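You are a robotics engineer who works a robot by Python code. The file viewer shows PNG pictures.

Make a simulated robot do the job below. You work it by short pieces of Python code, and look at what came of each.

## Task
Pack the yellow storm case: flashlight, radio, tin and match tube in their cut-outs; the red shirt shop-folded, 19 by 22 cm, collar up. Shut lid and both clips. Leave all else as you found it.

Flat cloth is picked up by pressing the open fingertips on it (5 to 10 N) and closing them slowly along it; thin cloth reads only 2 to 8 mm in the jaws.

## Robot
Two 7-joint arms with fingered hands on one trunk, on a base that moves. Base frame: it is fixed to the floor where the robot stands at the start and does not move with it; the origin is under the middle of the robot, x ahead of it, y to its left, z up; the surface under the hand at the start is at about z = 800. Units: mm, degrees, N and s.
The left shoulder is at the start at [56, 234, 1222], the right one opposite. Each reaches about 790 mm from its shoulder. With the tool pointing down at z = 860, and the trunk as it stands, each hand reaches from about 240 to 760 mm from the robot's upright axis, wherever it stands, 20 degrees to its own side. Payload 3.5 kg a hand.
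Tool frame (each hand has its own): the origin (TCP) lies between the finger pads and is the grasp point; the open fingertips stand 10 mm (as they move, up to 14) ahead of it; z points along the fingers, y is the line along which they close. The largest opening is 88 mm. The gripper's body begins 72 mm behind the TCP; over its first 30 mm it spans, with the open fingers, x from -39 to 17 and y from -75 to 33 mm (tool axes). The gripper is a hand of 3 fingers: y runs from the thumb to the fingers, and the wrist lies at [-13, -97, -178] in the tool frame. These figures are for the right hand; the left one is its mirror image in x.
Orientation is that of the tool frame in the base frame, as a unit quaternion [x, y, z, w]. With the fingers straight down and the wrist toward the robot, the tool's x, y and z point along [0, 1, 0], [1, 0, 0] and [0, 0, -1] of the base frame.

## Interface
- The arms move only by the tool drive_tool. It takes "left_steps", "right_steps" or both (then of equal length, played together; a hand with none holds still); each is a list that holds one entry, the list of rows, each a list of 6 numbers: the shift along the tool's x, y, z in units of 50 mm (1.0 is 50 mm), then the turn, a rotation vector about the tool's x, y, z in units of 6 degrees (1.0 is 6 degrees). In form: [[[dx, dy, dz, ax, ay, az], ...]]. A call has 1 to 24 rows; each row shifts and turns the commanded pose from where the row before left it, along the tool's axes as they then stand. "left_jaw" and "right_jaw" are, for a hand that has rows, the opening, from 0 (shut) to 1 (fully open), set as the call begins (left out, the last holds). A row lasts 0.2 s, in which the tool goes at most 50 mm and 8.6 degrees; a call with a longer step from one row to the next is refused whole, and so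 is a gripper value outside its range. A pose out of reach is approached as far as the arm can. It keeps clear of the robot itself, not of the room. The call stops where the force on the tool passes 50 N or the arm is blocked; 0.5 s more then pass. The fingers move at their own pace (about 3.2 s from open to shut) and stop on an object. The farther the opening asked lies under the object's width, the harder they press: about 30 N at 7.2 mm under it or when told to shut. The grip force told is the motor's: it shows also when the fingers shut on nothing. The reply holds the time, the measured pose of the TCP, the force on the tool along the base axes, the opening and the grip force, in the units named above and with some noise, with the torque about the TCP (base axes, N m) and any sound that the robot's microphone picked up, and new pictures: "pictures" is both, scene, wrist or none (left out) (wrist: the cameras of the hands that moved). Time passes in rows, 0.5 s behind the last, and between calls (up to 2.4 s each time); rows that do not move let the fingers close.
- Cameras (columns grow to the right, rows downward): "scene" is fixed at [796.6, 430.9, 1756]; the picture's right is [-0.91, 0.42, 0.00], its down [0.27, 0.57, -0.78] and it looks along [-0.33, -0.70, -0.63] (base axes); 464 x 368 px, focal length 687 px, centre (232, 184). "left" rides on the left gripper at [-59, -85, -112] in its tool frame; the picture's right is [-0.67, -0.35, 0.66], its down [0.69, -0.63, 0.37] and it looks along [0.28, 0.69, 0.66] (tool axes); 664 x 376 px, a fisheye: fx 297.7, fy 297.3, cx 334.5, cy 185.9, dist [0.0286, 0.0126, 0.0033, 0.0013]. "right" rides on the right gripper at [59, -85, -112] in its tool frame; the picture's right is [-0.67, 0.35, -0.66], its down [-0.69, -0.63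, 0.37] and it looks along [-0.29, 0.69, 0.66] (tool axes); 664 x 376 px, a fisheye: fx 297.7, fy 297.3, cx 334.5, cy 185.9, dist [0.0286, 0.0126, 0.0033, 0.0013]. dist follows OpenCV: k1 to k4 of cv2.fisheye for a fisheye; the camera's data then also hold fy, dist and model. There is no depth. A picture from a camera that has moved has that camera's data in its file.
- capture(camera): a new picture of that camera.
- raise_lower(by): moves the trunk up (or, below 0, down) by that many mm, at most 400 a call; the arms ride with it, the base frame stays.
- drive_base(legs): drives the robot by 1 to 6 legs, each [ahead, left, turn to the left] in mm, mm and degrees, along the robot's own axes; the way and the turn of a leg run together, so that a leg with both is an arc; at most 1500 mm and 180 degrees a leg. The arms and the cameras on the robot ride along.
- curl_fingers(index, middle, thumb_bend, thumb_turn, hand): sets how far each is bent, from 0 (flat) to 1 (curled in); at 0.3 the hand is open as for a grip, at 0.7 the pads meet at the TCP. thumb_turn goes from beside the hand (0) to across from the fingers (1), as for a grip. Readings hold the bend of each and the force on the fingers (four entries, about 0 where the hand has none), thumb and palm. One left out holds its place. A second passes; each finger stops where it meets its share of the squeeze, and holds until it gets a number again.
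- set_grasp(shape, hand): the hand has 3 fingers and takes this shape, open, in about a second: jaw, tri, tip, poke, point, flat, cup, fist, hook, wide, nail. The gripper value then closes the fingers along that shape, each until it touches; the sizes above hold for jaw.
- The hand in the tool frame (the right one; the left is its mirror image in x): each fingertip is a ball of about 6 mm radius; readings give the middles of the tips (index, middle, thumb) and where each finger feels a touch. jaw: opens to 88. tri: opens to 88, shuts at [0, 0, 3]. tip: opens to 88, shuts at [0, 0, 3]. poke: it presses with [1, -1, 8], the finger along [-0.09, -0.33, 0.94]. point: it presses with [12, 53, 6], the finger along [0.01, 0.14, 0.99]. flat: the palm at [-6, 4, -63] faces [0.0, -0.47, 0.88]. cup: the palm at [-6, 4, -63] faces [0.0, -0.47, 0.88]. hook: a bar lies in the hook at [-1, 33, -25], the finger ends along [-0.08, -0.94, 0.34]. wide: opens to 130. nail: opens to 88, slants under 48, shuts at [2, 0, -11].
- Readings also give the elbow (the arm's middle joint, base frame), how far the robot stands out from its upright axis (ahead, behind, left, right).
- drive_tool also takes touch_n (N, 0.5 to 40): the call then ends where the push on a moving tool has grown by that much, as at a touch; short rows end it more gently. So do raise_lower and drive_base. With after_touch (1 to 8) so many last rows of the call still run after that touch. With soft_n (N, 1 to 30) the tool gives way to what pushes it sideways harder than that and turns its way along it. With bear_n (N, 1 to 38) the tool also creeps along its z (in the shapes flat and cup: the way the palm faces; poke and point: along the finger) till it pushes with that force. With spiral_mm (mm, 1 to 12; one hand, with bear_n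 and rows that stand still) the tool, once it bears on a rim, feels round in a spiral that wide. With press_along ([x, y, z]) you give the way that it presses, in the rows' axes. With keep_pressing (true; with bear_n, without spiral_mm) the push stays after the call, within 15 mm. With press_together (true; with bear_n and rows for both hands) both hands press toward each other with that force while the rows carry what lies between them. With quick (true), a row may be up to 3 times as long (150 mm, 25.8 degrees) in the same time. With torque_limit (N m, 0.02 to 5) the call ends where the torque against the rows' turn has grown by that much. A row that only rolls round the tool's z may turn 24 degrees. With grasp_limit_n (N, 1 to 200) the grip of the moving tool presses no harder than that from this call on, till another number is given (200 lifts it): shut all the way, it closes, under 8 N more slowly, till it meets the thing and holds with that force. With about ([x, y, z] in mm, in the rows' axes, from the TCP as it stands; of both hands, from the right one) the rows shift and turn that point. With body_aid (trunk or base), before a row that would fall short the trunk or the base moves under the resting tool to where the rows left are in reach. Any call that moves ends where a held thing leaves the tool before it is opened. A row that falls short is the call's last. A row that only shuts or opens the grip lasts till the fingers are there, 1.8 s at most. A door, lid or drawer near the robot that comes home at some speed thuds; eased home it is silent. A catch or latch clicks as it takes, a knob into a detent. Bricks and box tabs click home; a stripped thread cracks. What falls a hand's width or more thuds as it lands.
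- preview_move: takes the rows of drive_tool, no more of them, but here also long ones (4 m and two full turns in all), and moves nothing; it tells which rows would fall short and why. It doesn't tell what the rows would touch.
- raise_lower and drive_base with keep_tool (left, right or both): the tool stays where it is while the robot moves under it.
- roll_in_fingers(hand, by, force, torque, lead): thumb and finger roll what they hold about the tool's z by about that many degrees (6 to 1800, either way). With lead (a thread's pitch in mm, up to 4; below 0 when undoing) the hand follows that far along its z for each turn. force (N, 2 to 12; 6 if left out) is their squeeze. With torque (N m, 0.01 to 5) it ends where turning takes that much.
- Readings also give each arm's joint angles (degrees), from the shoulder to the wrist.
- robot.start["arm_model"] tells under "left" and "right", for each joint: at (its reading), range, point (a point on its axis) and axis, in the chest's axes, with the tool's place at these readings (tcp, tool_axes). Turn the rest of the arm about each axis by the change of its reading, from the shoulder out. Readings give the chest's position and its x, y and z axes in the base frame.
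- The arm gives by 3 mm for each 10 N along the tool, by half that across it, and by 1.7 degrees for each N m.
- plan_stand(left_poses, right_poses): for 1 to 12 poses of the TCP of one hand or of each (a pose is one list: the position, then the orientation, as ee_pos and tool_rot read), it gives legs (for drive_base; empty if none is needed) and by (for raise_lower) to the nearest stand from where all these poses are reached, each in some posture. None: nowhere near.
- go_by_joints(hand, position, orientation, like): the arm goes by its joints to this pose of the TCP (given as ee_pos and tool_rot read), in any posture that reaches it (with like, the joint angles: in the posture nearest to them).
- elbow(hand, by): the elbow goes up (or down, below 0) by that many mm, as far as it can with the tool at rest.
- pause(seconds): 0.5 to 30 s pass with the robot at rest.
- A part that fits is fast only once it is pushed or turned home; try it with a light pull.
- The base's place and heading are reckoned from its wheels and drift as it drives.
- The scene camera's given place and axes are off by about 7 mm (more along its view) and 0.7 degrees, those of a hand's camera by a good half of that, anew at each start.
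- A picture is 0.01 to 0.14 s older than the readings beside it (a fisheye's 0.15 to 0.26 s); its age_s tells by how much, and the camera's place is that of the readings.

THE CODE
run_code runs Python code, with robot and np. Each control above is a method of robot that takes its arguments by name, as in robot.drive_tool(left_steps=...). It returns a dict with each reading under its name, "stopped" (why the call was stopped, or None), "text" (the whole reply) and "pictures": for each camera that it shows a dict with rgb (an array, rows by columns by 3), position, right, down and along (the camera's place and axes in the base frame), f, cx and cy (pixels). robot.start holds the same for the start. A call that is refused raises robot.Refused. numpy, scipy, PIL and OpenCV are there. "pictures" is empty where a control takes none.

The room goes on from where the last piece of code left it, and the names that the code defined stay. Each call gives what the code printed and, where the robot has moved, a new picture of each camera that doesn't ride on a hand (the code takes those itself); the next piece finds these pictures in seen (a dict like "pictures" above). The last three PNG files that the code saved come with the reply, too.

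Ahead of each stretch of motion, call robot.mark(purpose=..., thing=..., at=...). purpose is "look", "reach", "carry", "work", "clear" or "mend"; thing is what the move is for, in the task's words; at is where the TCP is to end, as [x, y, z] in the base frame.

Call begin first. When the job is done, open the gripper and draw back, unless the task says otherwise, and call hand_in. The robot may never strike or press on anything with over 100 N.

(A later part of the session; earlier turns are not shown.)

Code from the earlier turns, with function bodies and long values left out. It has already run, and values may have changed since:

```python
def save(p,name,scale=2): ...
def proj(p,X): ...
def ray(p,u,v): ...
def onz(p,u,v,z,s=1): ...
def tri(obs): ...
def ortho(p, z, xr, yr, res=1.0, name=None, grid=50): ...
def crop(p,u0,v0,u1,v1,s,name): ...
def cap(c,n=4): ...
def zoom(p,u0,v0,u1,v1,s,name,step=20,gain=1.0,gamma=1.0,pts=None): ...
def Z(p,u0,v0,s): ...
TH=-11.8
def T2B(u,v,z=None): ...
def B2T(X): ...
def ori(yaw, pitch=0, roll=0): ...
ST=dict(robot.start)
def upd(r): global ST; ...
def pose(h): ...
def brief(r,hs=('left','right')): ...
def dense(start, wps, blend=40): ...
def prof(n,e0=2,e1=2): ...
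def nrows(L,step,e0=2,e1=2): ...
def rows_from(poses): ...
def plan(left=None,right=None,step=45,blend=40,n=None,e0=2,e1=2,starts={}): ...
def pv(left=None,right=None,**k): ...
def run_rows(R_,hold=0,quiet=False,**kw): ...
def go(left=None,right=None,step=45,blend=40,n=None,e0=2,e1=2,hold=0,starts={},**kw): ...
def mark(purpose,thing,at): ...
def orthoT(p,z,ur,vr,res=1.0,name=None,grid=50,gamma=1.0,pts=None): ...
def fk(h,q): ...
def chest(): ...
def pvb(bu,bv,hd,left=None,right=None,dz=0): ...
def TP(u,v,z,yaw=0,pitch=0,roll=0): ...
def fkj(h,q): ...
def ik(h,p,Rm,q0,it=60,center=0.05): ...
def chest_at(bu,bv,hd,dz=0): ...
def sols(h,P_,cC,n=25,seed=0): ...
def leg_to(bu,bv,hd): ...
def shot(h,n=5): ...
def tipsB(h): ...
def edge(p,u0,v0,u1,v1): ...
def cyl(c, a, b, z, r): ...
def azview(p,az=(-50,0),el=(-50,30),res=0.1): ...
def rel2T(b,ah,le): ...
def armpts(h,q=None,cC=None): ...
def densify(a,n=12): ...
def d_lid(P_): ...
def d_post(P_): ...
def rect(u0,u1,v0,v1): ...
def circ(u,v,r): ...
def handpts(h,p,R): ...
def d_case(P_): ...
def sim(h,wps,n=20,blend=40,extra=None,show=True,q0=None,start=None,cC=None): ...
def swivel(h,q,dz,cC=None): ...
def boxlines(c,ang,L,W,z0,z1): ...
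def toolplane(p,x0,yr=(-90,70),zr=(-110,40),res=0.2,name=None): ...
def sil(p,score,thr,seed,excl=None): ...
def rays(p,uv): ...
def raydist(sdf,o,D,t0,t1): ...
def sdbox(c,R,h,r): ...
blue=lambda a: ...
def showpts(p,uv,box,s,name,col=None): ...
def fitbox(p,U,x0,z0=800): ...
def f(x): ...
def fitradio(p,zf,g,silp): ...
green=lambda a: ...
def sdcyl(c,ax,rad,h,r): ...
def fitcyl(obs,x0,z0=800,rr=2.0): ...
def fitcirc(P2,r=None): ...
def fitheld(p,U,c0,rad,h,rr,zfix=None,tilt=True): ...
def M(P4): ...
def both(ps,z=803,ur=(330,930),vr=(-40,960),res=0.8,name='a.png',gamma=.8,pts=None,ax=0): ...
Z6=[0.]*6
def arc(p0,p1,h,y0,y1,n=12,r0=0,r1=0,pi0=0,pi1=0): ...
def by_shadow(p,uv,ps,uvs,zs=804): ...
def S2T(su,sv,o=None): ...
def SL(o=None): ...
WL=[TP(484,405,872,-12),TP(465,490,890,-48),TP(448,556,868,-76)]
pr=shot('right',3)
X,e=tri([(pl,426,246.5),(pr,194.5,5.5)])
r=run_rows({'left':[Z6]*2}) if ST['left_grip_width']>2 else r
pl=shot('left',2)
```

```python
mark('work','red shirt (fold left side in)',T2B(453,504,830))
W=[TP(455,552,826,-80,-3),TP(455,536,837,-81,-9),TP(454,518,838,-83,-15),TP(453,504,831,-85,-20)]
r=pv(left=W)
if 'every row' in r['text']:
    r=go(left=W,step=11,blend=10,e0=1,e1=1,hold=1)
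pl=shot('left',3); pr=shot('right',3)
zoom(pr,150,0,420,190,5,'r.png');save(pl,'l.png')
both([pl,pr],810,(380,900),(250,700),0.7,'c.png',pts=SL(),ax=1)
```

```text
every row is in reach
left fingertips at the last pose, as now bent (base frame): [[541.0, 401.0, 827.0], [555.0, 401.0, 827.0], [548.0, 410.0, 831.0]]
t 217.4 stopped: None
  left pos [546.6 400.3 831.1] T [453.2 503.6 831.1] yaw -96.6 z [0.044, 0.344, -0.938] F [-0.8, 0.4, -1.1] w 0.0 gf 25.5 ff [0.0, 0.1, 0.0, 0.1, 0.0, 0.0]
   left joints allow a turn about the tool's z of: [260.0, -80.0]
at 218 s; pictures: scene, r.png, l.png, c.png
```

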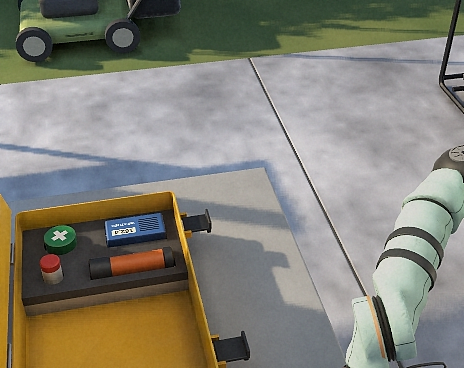

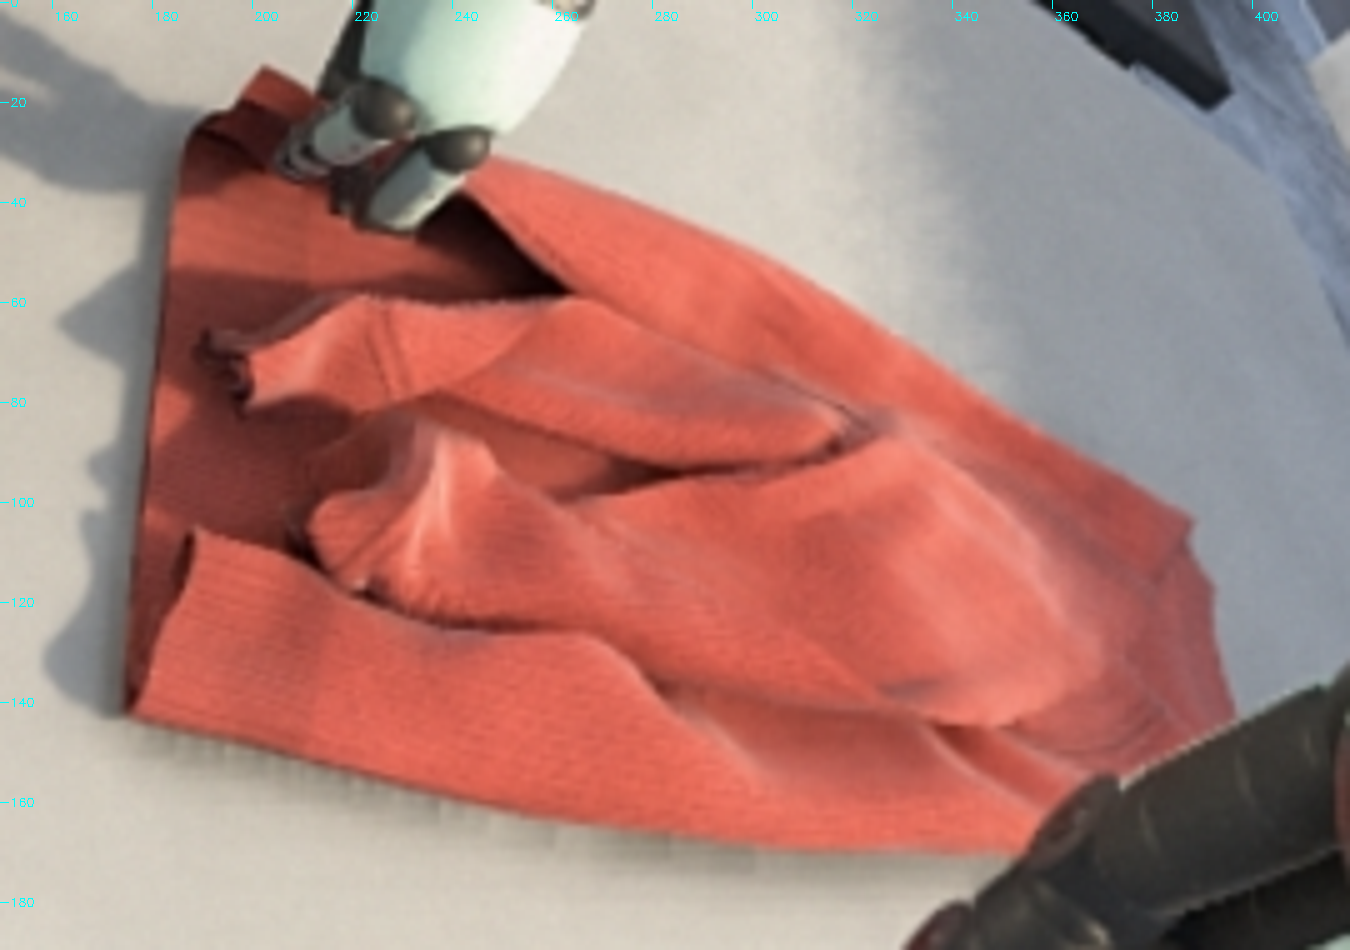

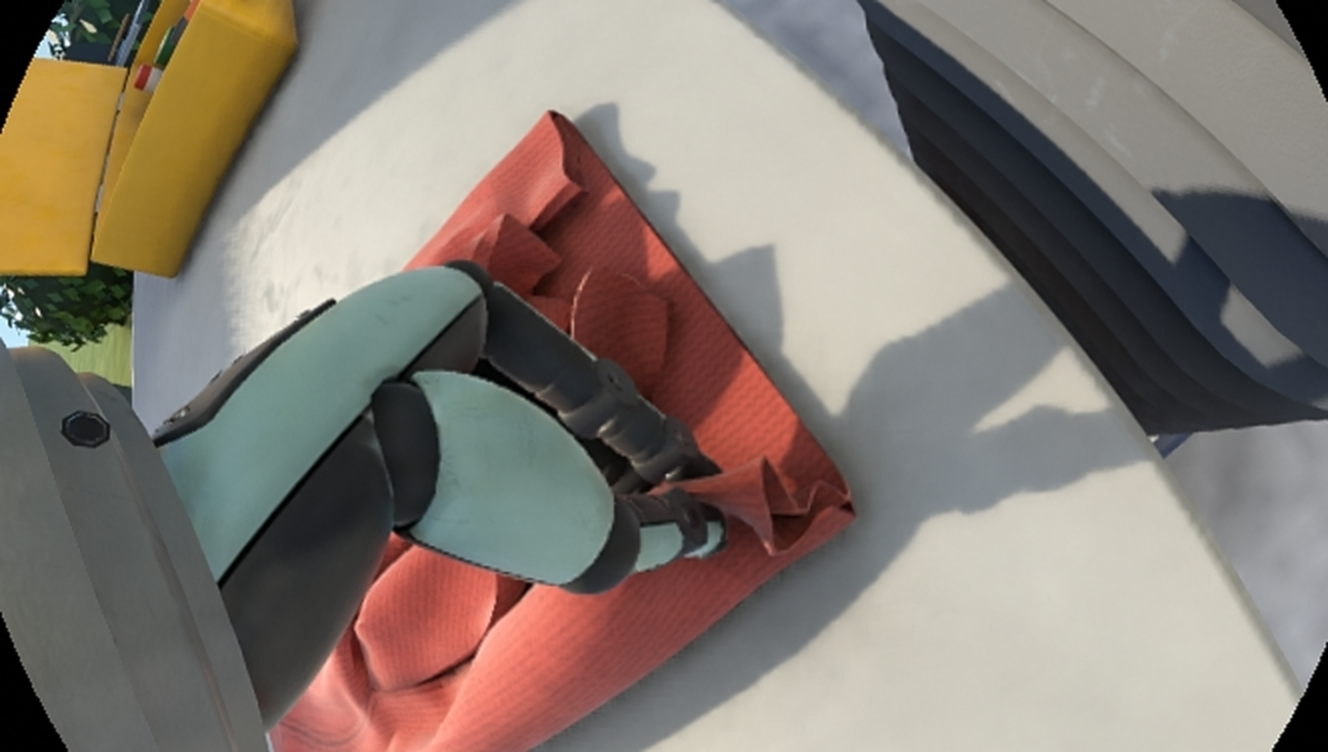

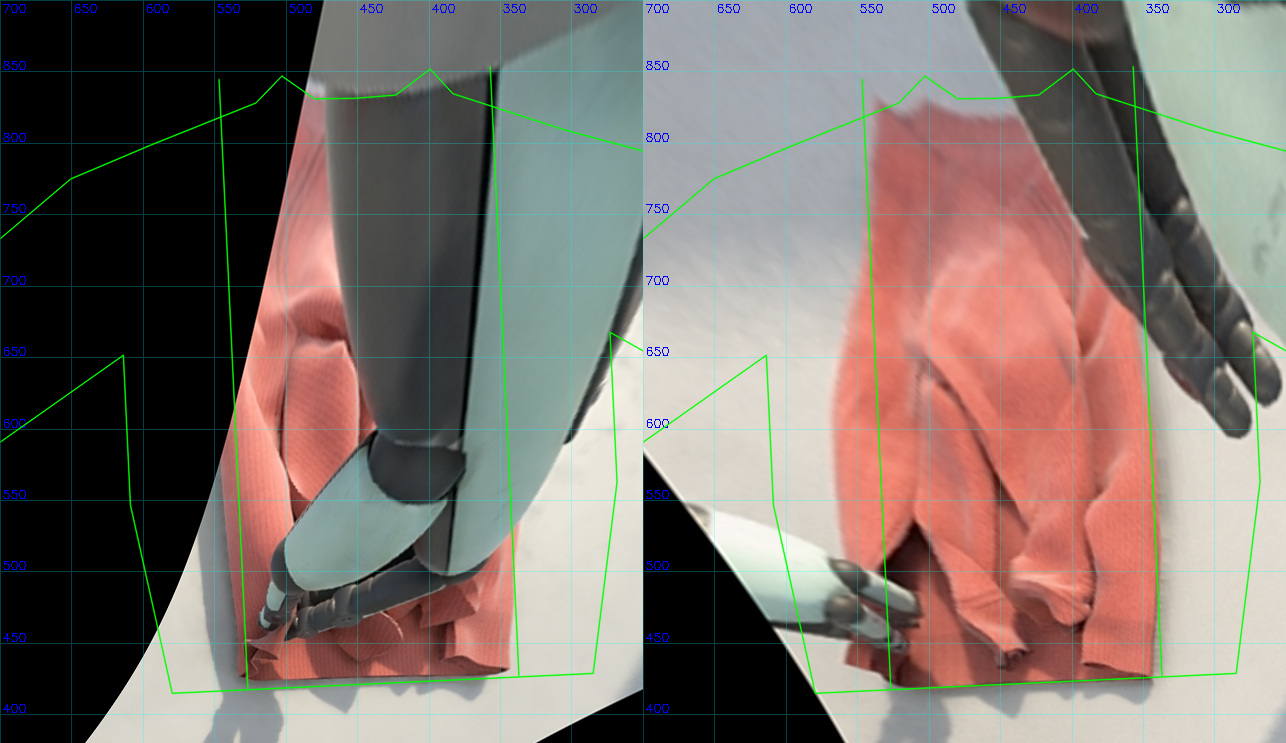

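```python
mark('work','red shirt (fold left side in)',T2B(450,492,858))
W=[TP(452,502,848,-85,-18),TP(450,492,858,-85,-18)]
r=go(left=W,step=10,blend=10,e0=1,e1=1,hold=1)
pl=shot('left',3); pr=shot('right',3)
zoom(pr,150,0,420,190,5,'r.png');save(pl,'l.png')
both([pl,pr],810,(380,900),(250,700),0.7,'c.png',pts=SL(),ax=1)
```

```text
t 219.1 stopped: None
  left pos [540.8 389.7 857.8] T [449.7 492.1 857.8] yaw -97.3 z [0.037, 0.306, -0.951] F [0.3, 1.5, -2.3] w 0.0 gf 24.7 ff [0.1, 0.0, 0.2, 0.0, 0.0, 0.0]
   left joints allow a turn about the tool's z of: [260.0, -80.0]
at 219 s; pictures: scene, r.png, l.png, c.png
```

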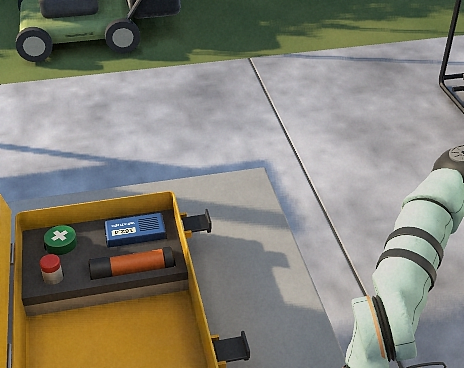

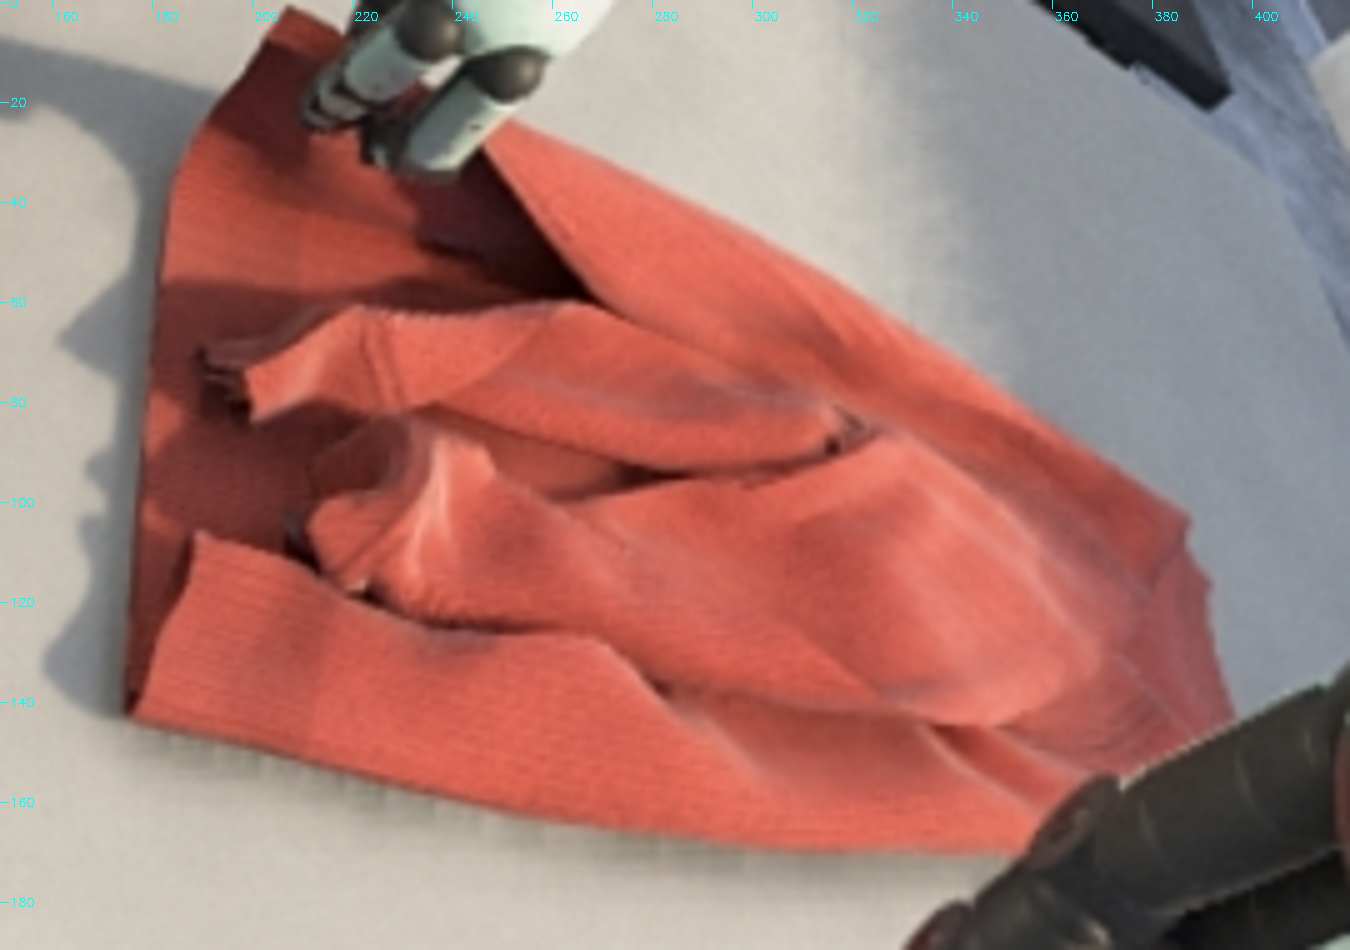

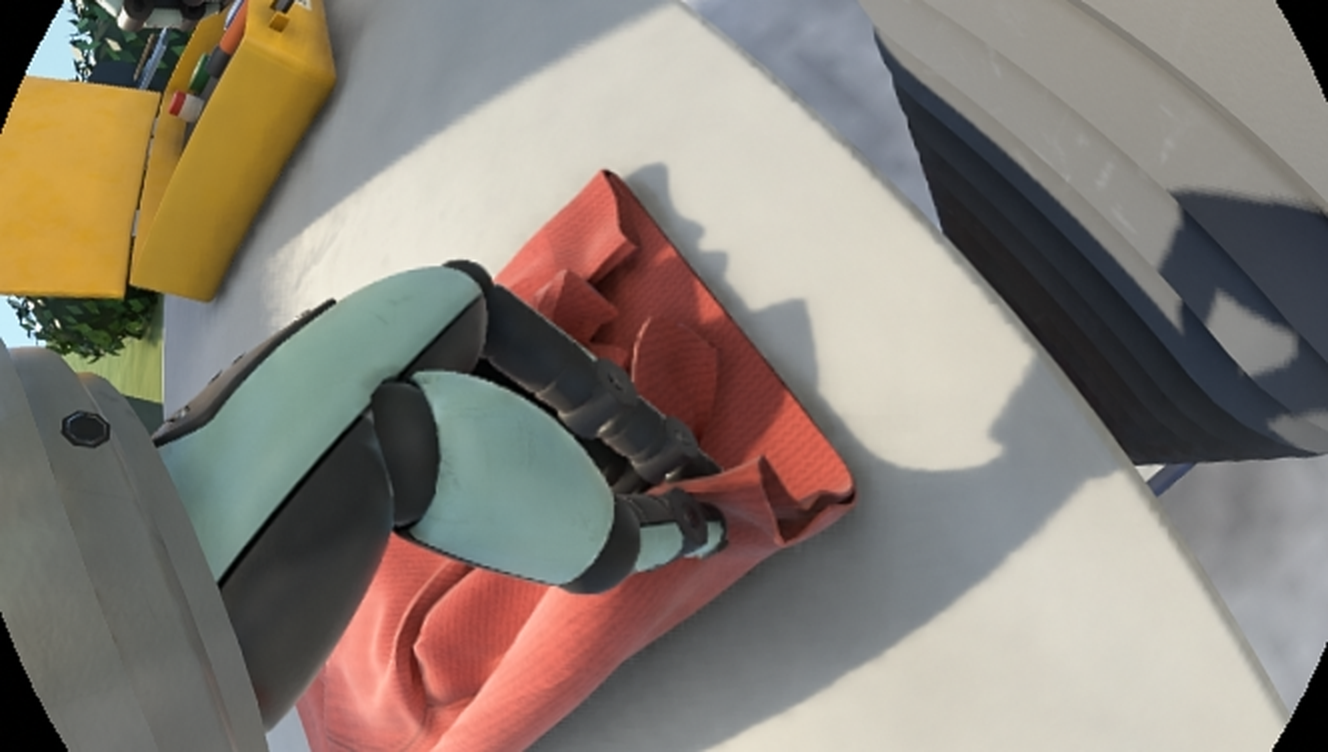

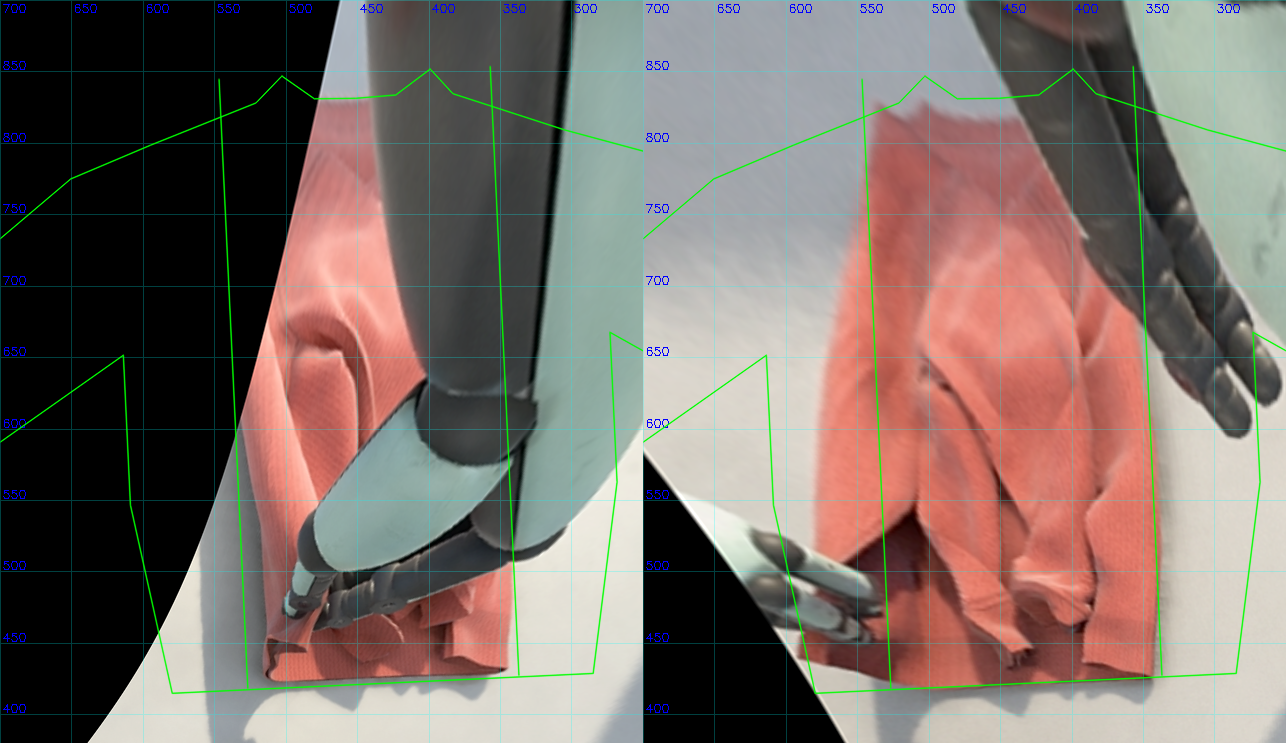

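```python
mark('work','red shirt (fold left side in)',T2B(452,494,828))
W=[TP(450,476,850,-85,-20),TP(451,478,836,-85,-22),TP(452,494,827,-85,-20)]
r=go(left=W,step=10,blend=10,e0=1,e1=1,hold=1)
pl=shot('left',3); pr=shot('right',3)
zoom(pr,150,0,420,190,5,'r.png');save(pl,'l.png')
both([pl,pr],810,(380,900),(250,700),0.7,'c.png',pts=SL(),ax=1)
```

```text
t 221.3 stopped: None
  left pos [543.  390.8 827.2] T [451.6 493.6 827.2] yaw -96.4 z [0.037, 0.339, -0.94] F [-0.6, -1.6, 0.5] w 0.0 gf 25.0 ff [0.0, 0.1, 0.0, 0.1, 0.1, 0.0]
   left joints allow a turn about the tool's z of: [260.0, -80.0]
at 221 s; pictures: scene, r.png, l.png, c.png
```

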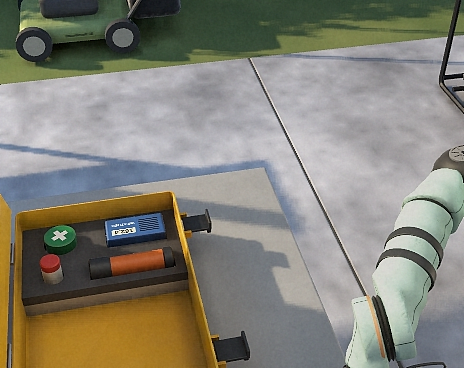

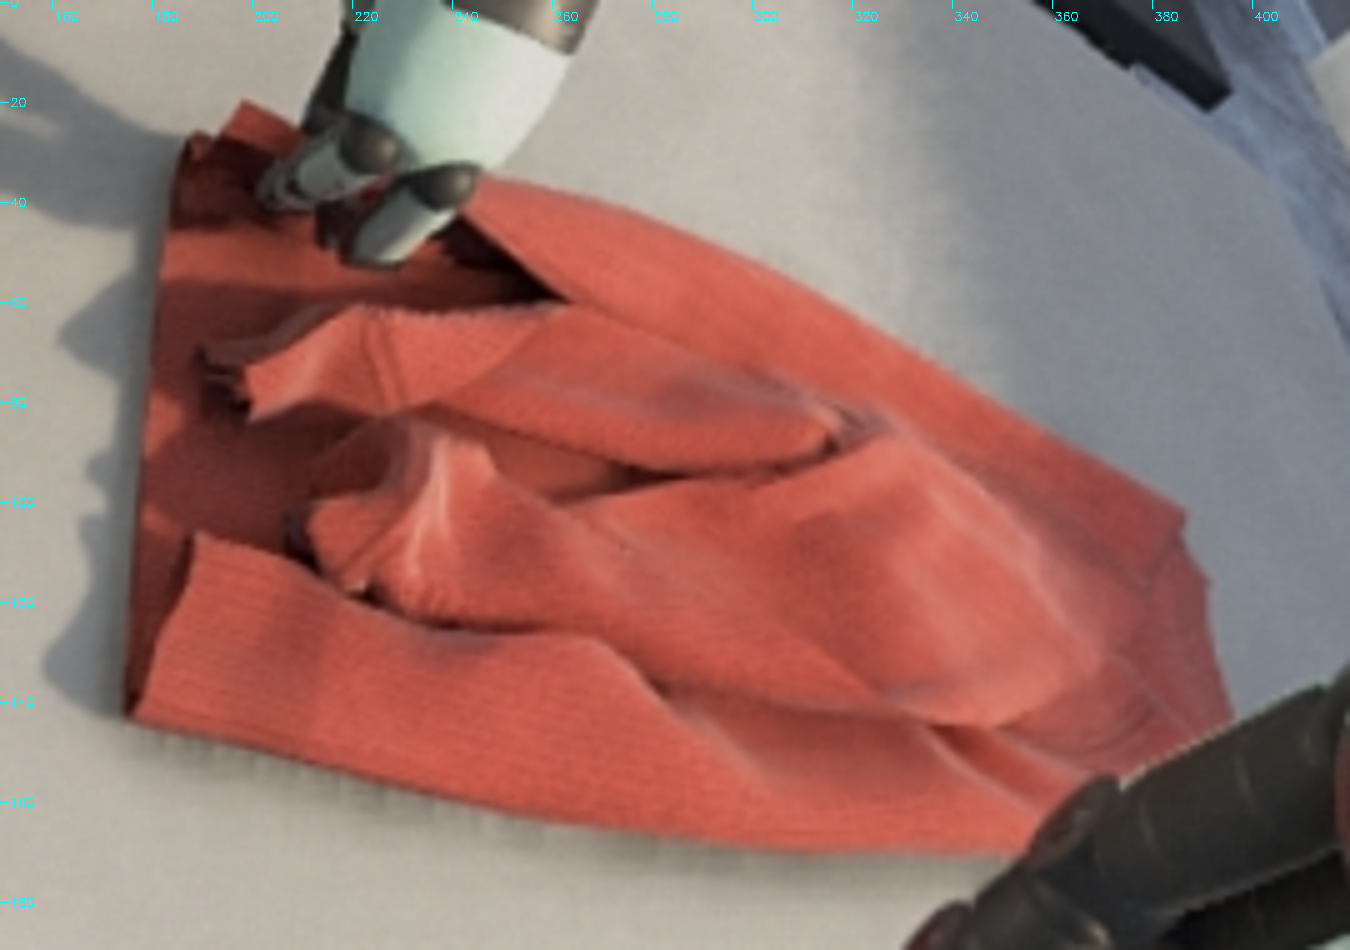

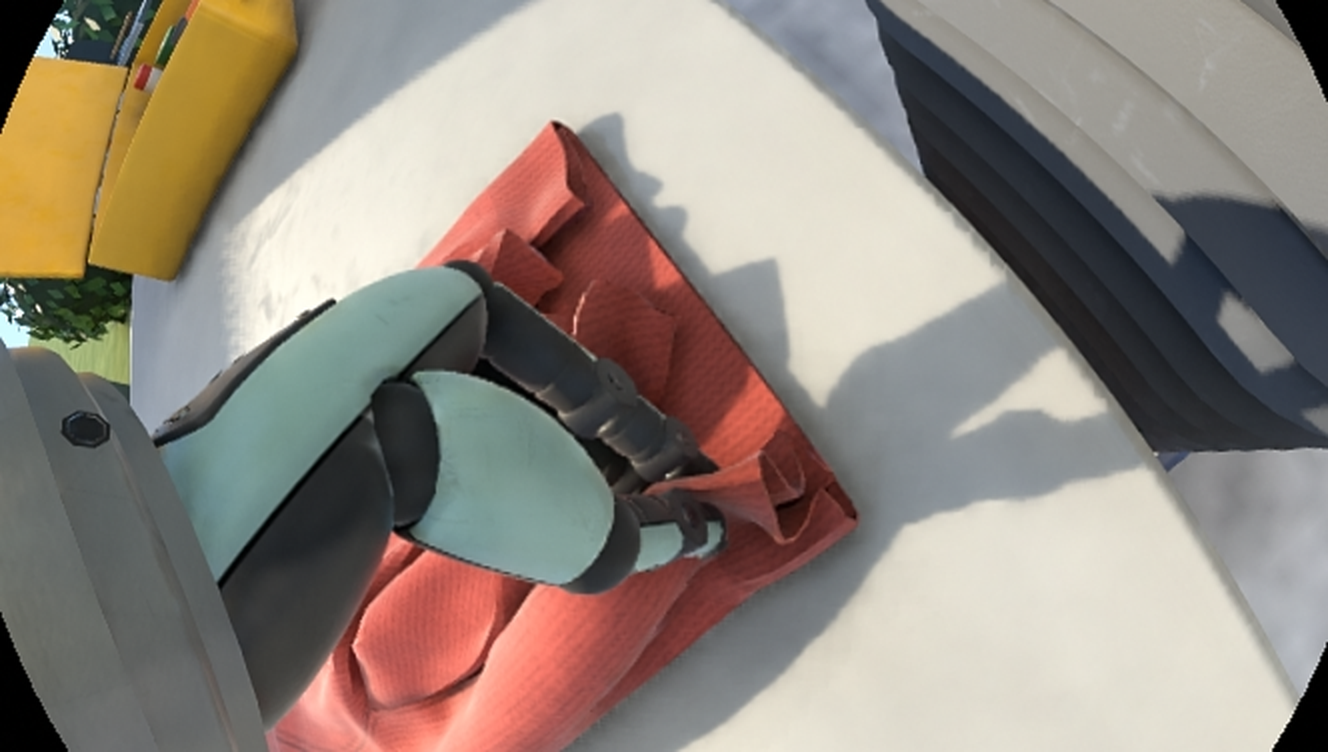

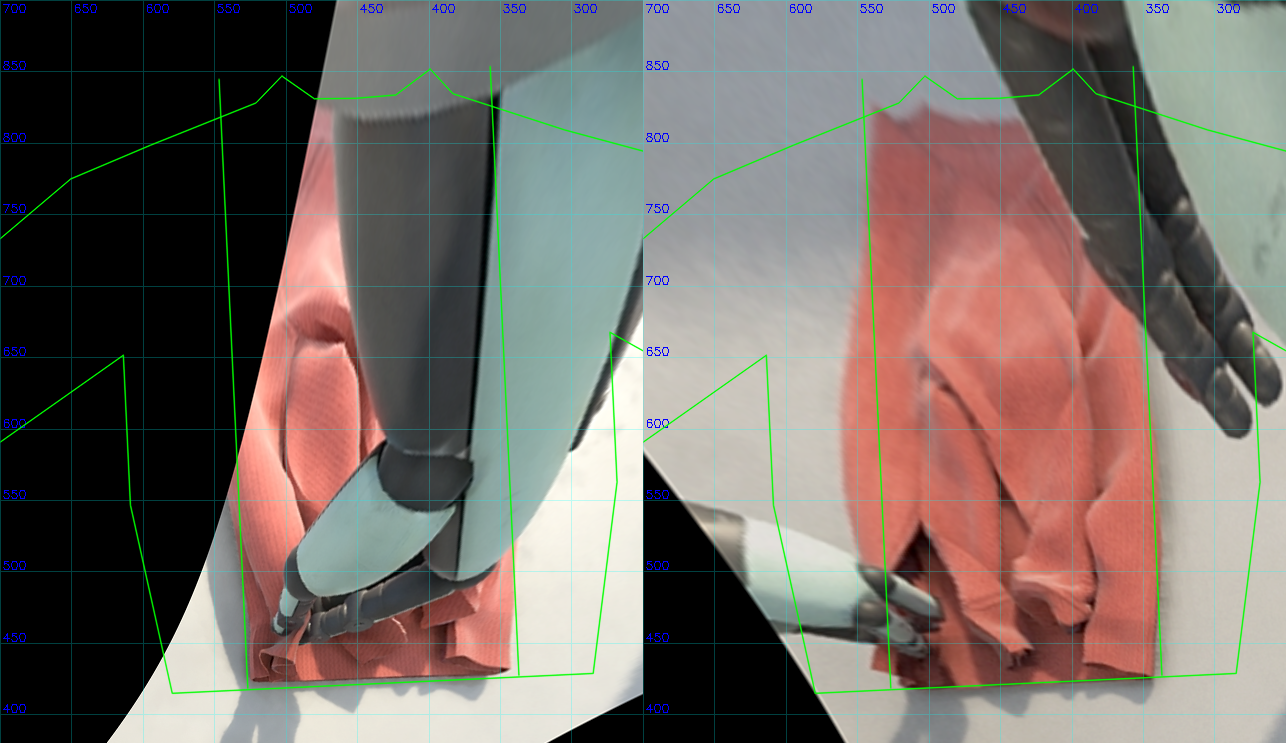

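```python
mark('clear','red shirt (left hem corner)',T2B(451,492,860))
r=go(left=[TP(451,492,829,-82,-6)],n=5,e0=0,e1=0,left_jaw=0.3)
for yw in (25,45,70):
  for pi in (0,12):
    print(yw,pi)
    r=pv(left=[TP(460,500,900,-70),TP(815,522,870,-yw,pi),TP(815,522,811,-yw,pi)],right=[TP(480,230,960,50),TP(820,370,870,yw,pi),TP(820,370,811,yw,pi)])
print(ST['trunk travel'] if 'trunk travel' in ST else [k for k in ST])
```

```text
t 222.6 stopped: None
  left pos [542.  390.  828.8] T [450.8 492.6 828.8] yaw -93.9 z [0.009, 0.102, -0.995] F [0.1, -0.6, -1.4] w 27.2 gf 0.0 ff [0.0, 0.0, 0.1, 0.1, 0.0, 0.1]
   left joints allow a turn about the tool's z of: [250.0, -120.0]
25 0
left hand would fall short: row 20 (row 20: the arm is stretched; short by 24.0 mm and 0.0 degrees; the last pose is in reach with the trunk moved by -100.0 mm; with body_aid the robot looks for a place from which the rows are in reach)
left fingertips at the last pose, as now bent (base frame): [[917.0, 329.0, 808.0], [926.0, 341.0, 808.0], [889.0, 356.0, 809.0]]
right fingertips at the last pose, as now bent (base frame): [[895.0, 203.0, 808.0], [898.0, 190.0, 808.0], [860.0, 191.0, 808.0]]
25 12
every row is in reach
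left fingertips at the last pose, as now bent (base frame): [[917.0, 329.0, 812.0], [926.0, 341.0, 812.0], [890.0, 356.0, 805.0]]
right fingertips at the last pose, as now bent (base frame): [[895.0, 203.0, 812.0], [898.0, 190.0, 812.0], [861.0, 191.0, 805.0]]
45 0
left hand would fall short: row 18, 19, 20 (row 18: the arm is stretched; short by 8.0 mm and 0.0 degrees; the last pose is in reach with the trunk moved by -150.0 mm; with body_aid the robot looks for a place from which the rows are in reach)
right hand would fall short: row 19, 20 (row 19: the arm is stretched; short by 18.0 mm and 0.0 degrees; the last pose is in reach with the trunk moved by -100.0 mm; with body_aid the robot looks for a place from which the rows are in reach)
left fingertips at the last pose, as now bent (base frame): [[911.0, 326.0, 808.0], [924.0, 334.0, 808.0], [894.0, 361.0, 809.0]]
right fingertips at the last pose, as now bent (base frame): [[891.0, 208.0, 808.0], [899.0, 196.0, 808.0], [862.0, 185.0, 808.0]]
45 12
left hand would fall short: row 20 (row 20: the arm is stretched; short by 20.0 mm and 0.0 degrees; the last pose is in reach with the trunk moved by -100.0 mm; with body_aid the robot looks for a place from which the rows are in reach)
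right hand would fall short: row 20 (row 20: the arm is stretched; short by 9.0 mm and 0.0 degrees; the last pose is in reach with the trunk moved by -100.0 mm; with body_aid the robot looks for a place from which the rows are in reach)
left fingertips at the last pose, as now bent (base frame): [[911.0, 325.0, 812.0], [924.0, 334.0, 812.0], [894.0, 360.0, 805.0]]
right fingertips at the last pose, as now bent (base frame): [[891.0, 208.0, 812.0], [898.0, 197.0, 812.0], [863.0, 185.0, 804.0]]
70 0
left hand would fall short: row 17, 18, 19, 20 (row 17: the arm is stretched; short by 25.0 mm and 0.0 degrees; the last pose is in reach with the trunk moved by -200.0 mm; with body_aid the robot looks for a place from which the rows are in reach)
right hand would fall short: row 17, 18, 19, 20 (row 17: the arm is stretched; short by 20.0 mm and 1.0 degrees; the last pose is in reach with the trunk moved by -150.0 mm; with body_aid the robot looks for a place from which the rows are in reach)
left fingertips at the last pose, as now bent (base frame): [[903.0, 325.0, 808.0], [917.0, 327.0, 808.0], [902.0, 364.0, 809.0]]
right fingertips at the last pose, as now bent (base frame): [[884.0, 212.0, 808.0], [896.0, 205.0, 808.0], [868.0, 179.0, 808.0]]
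70 12
left hand would fall short: row 17, 18, 19, 20 (row 17: the arm is stretched; short by 17.0 mm and 1.0 degrees; the last pose is in reach with the trunk moved by -150.0 mm; with body_aid the robot looks for a place from which the rows are in reach)
right hand would fall short: row 17, 18, 19, 20 (row 17: the arm is stretched; short by 17.0 mm and 1.0 degrees; the last pose is in reach with the trunk moved by -150.0 mm; with body_aid the robot looks for a place from which the rows are in reach)
left fingertips at the last pose, as now bent (base frame): [[903.0, 325.0, 812.0], [917.0, 327.0, 812.0], [902.0, 363.0, 805.0]]
right fingertips at the last pose, as now bent (base frame): [[884.0, 212.0, 812.0], [896.0, 205.0, 812.0], [868.0, 179.0, 804.0]]
['stopped', 'text', 't', 'left_ee_pos', 'left_tool_rot', 'left_wrist_force', 'left_wrist_torque', 'left_grip_width', 'left_gripper_force', 'left_shape', 'left_bend', 'left_finger forces', 'left_fingertips', 'left_joint angles', 'left_elbow', 'right_ee_pos', 'right_tool_rot', 'right_wrist_force', 'right_wrist_torque', 'right_grip_width', 'right_gripper_force', 'right_shape', 'right_bend', 'right_finger forces', 'right_fingertips', 'right_joint angles', 'right_elbow', 'trunk travel left (down, up)', 'robot x, y, heading', 'stands out', 'chest position', 'chest axes', 'pictures', 'arm_model', "left joints allow a turn about the tool's z of", "right joints allow a turn about the tool's z of", 'left_mean force', 'right_mean force', 'right_touch', 'stopped in row 7 (right hand)', 'cut short', 'stopped in row 8 (right hand)', 'stopped in row 5 (right hand)', 'stopped in row 4 (right hand)', 'stopped in row 5 (left hand)']
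at 223 s; pictures: scene
```

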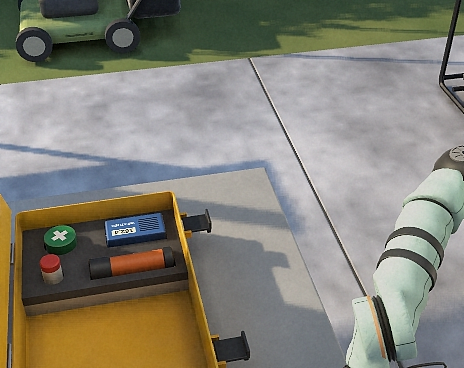

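```python
print(ST['trunk travel left (down, up)'],ST['chest position'],ST['stands out'])
def short(r):
    return ' || '.join(l[:150] for l in r['text'].split('\n') if 'fingertips' not in l)
def pq(left=None,right=None,n=22):
    R_=plan(left,right,n=n,e0=0,e1=0)
    return short(robot.preview_move(**{h+'_steps':[v] for h,v in R_.items()}))
for du,dz,dv in [(0,100,0),(-25,50,20),(-25,0,20),(-20,80,20),(0,130,20)]:
    for yw in (20,40):
        far=pq(left=[TP(460+du,500+dv,900+dz,-60),TP(822+du,522+dv,870+dz,-yw),TP(822+du,522+dv,809+dz,-yw)],right=[TP(480+du,230+dv,960+dz,50),TP(826+du,372+dv,870+dz,yw),TP(826+du,372+dv,809+dz,yw)])
        near=pq(left=[TP(460+du,520+dv,900+dz,-60),TP(600+du,520+dv,980+dz,-yw),TP(430+du,510+dv,830+dz,-yw,10)],right=[TP(480+du,230+dv,960+dz,50),TP(600+du,360+dv,980+dz,yw),TP(430+du,360+dv,830+dz,yw,10)])
        print(du,dz,dv,yw,'\n  FAR',far,'\n  NEAR',near)
```

```text
[-279.0, 175.0] [228.8, 431.5, 1203.6] [380.0, 260.0, 440.0, 610.0]
0 100 0 20 
  FAR every row is in reach 
  NEAR left hand would fall short: row 22 (row 22: the arm would meet the robot's body; short by 17.0 mm and 1.0 degrees; the last pose is in reach with the  || right hand would fall short: row 18, 19, 20, 21, 22 (row 18: joint 4 at its end (1 is at the shoulder); short by 19.0 mm and 1.0 degrees; the last pos
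0 100 0 40 
  FAR every row is in reach 
  NEAR left hand would fall short: row 22 (row 22: the arm would meet the robot's body; short by 21.0 mm and 1.0 degrees; the last pose is in reach with the  || right hand would fall short: row 19, 20, 21, 22 (row 19: joint 4 at its end (1 is at the shoulder); short by 19.0 mm and 1.0 degrees; the last pose is
-25 50 20 20 
  FAR every row is in reach 
  NEAR right hand would fall short: row 4, 17, 18, 19, 20, 21, 22 (row 4: joint 4 at its end (1 is at the shoulder); short by 18.0 mm and 3.0 degrees; the la
-25 50 20 40 
  FAR every row is in reach 
  NEAR right hand would fall short: row 19, 20, 21, 22 (row 19: joint 4 at its end (1 is at the shoulder); short by 8.0 mm and 0.0 degrees; the last pose is 
-25 0 20 20 
  FAR every row is in reach 
  NEAR every row is in reach
-25 0 20 40 
  FAR every row is in reach 
  NEAR every row is in reach
-20 80 20 20 
  FAR every row is in reach 
  NEAR left hand would fall short: row 20, 21, 22 (row 20: the arm would meet the robot's body; short by 19.0 mm and 1.0 degrees; the last pose is in reach w || right hand would fall short: row 17, 18, 19, 20, 21, 22 (row 17: joint 4 at its end (1 is at the shoulder); short by 7.0 mm and 0.0 degrees; the last 
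-20 80 20 40 
  FAR every row is in reach 
  NEAR left hand would fall short: row 20, 21, 22 (row 20: joint 4 at its end (1 is at the shoulder); short by 20.0 mm and 1.0 degrees; the last pose is in r || right hand would fall short: row 18, 19, 20, 21, 22 (row 18: joint 4 at its end (1 is at the shoulder); short by 8.0 mm and 0.0 degrees; the last pose
0 130 20 20 
  FAR every row is in reach 
  NEAR left hand would fall short: row 20, 21, 22 (row 20: joint 4 at its end (1 is at the shoulder); short by 26.0 mm and 1.0 degrees; the last pose is in r || right hand would fall short: row 18, 19, 20, 21, 22 (row 18: joint 4 at its end (1 is at the shoulder); short by 9.0 mm and 0.0 degrees; the last pose
0 130 20 40 
  FAR every row is in reach 
  NEAR left hand would fall short: row 20, 21, 22 (row 20: joint 4 at its end (1 is at the shoulder); short by 15.0 mm and 1.0 degrees; the last pose is in r || right hand would fall short: row 19, 20, 21, 22 (row 19: joint 4 at its end (1 is at the shoulder); short by 19.0 mm and 1.0 degrees; the last pose is
at 223 s; pictures: scene
```

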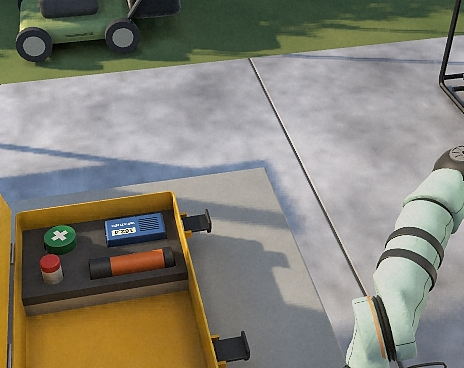

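```python
pr=shot('right',2)
print([B2T(onz(pr,*uv,800)).round(0) for uv in [(142,0),(120,50),(103,100),(92,160),(86,220),(86,300)]])
save(pr,'r0.png')
mark('reach','red shirt (shoulder corners)',T2B(812,447,885))
WL=[TP(455,497,880,-78),TP(600,535,925,-55),TP(780,545,890,-35)]
WR=[TP(520,250,960,47),TP(640,330,940,42),TP(785,385,890,35)]
r=pv(left=WL,right=WR)
if 'every row' in r['text']:
    r=go(left=WL,right=WR,step=40,blend=40,e0=2,e1=2,left_jaw=0.45,right_jaw=0.45)
    leg=leg_to(160,449,TH+1.0);print(leg)
```

```text
[array([351., 556., 800.]), array([348., 456., 800.]), array([346., 384., 800.]), array([348., 318., 800.]), array([350., 263., 800.]), array([353., 198., 800.])]
every row is in reach
left fingertips at the last pose, as now bent (base frame): [[885.0, 357.0, 887.0], [896.0, 367.0, 887.0], [862.0, 388.0, 888.0]]
right fingertips at the last pose, as now bent (base frame): [[862.0, 228.0, 887.0], [867.0, 215.0, 887.0], [829.0, 210.0, 887.0]]
t 225.5 stopped: None
  left pos [875.6 374.3 889.8] T [780.6 545.4 889.8] yaw -46.8 z [-0.003, 0.001, -1.0] F [-1.3, 0.1, -1.4] w 39.2 gf 0.0 ff [0.0, 0.0, 0.0, 0.0, 0.1, 0.0]
  right pos [847.9 217.1 890.3] T [785.6 385.9 890.3] yaw 23.5 z [-0.003, -0.001, -1.0] F [-0.4, 0.5, -0.1] w 37.8 gf 0.0 ff [0.0, 0.1, 0.0, 0.0, 0.0, 0.0]
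   left joints allow a turn about the tool's z of: [30.0, -90.0] | right joints allow a turn about the tool's z of: [90.0, -30.0]
[24.073298619659127, -20.747285312578203, 0.09999999999999964]
at 225 s; pictures: scene, r0.png
```

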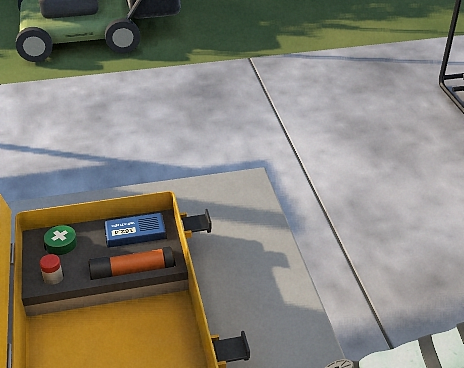

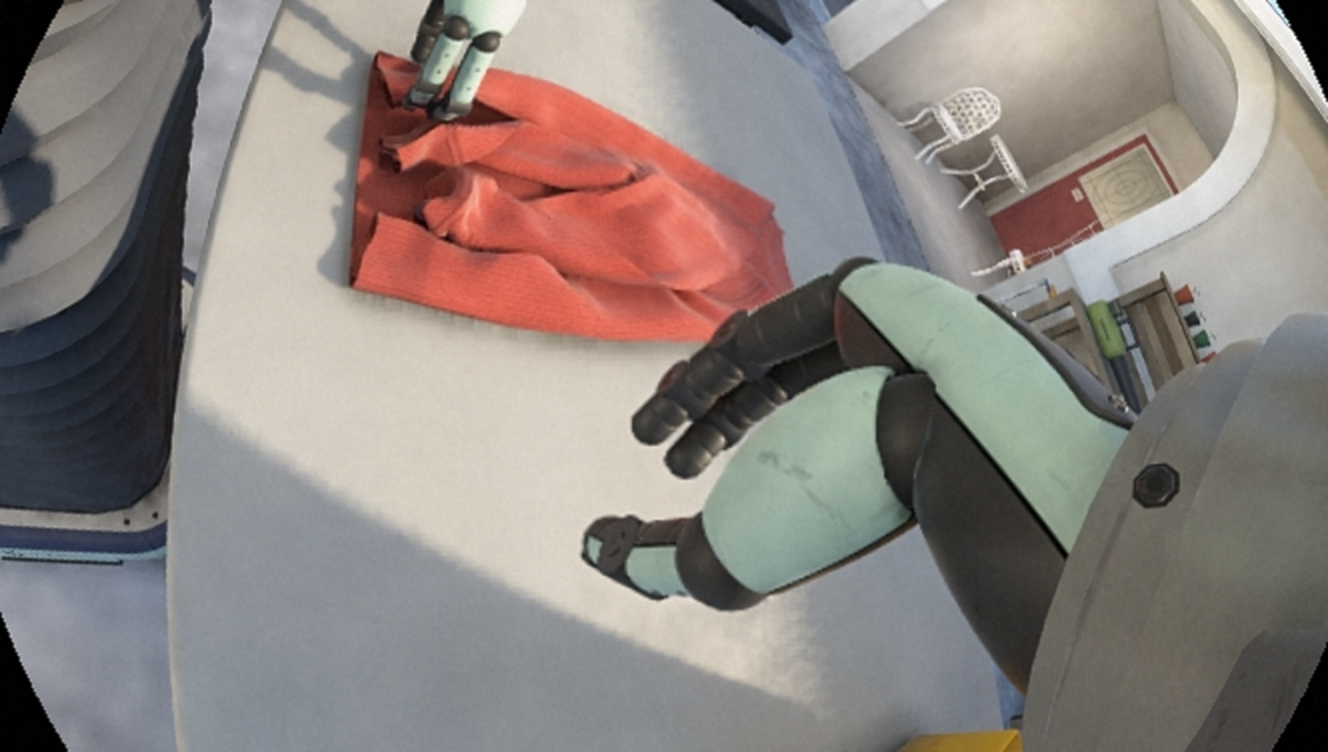

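```python
p0l=shot('left',3);p0r=shot('right',3)
r=upd(robot.drive_base(legs=[[24,-20,0]]));brief(r)
print(ST['robot x, y, heading'],B2T([*ST['robot x, y, heading'][:2],0]))
pl=shot('left',3); pr=shot('right',3)
save(pr,'r.png');save(pl,'l.png')
both([pl,pr],806,(640,900),(300,600),0.45,'c.png',pts=SL(),ax=1)
```

```text
t 226.9 stopped: None
  left pos [896.1 349.  888.4] T [805.8 524.9 888.4] yaw -46.8 z [-0.003, 0.003, -1.0] F [-1.2, 1.1, -1.1] w 39.2 gf 0.1 ff [0.1, 0.0, 0.0, 0.0, 0.1, 0.0]
  right pos [868.8 191.2 888.4] T [811.3 364.8 888.4] yaw 23.4 z [-0.003, 0.002, -1.0] F [0.2, 0.5, 1.3] w 37.8 gf 0.0 ff [0.1, 0.1, 0.1, 0.0, 0.0, 0.0]
[250.3, 407.9, -11.5] [161.6 450.5   0. ]
at 227 s; pictures: scene, r.png, l.png, c.png
```

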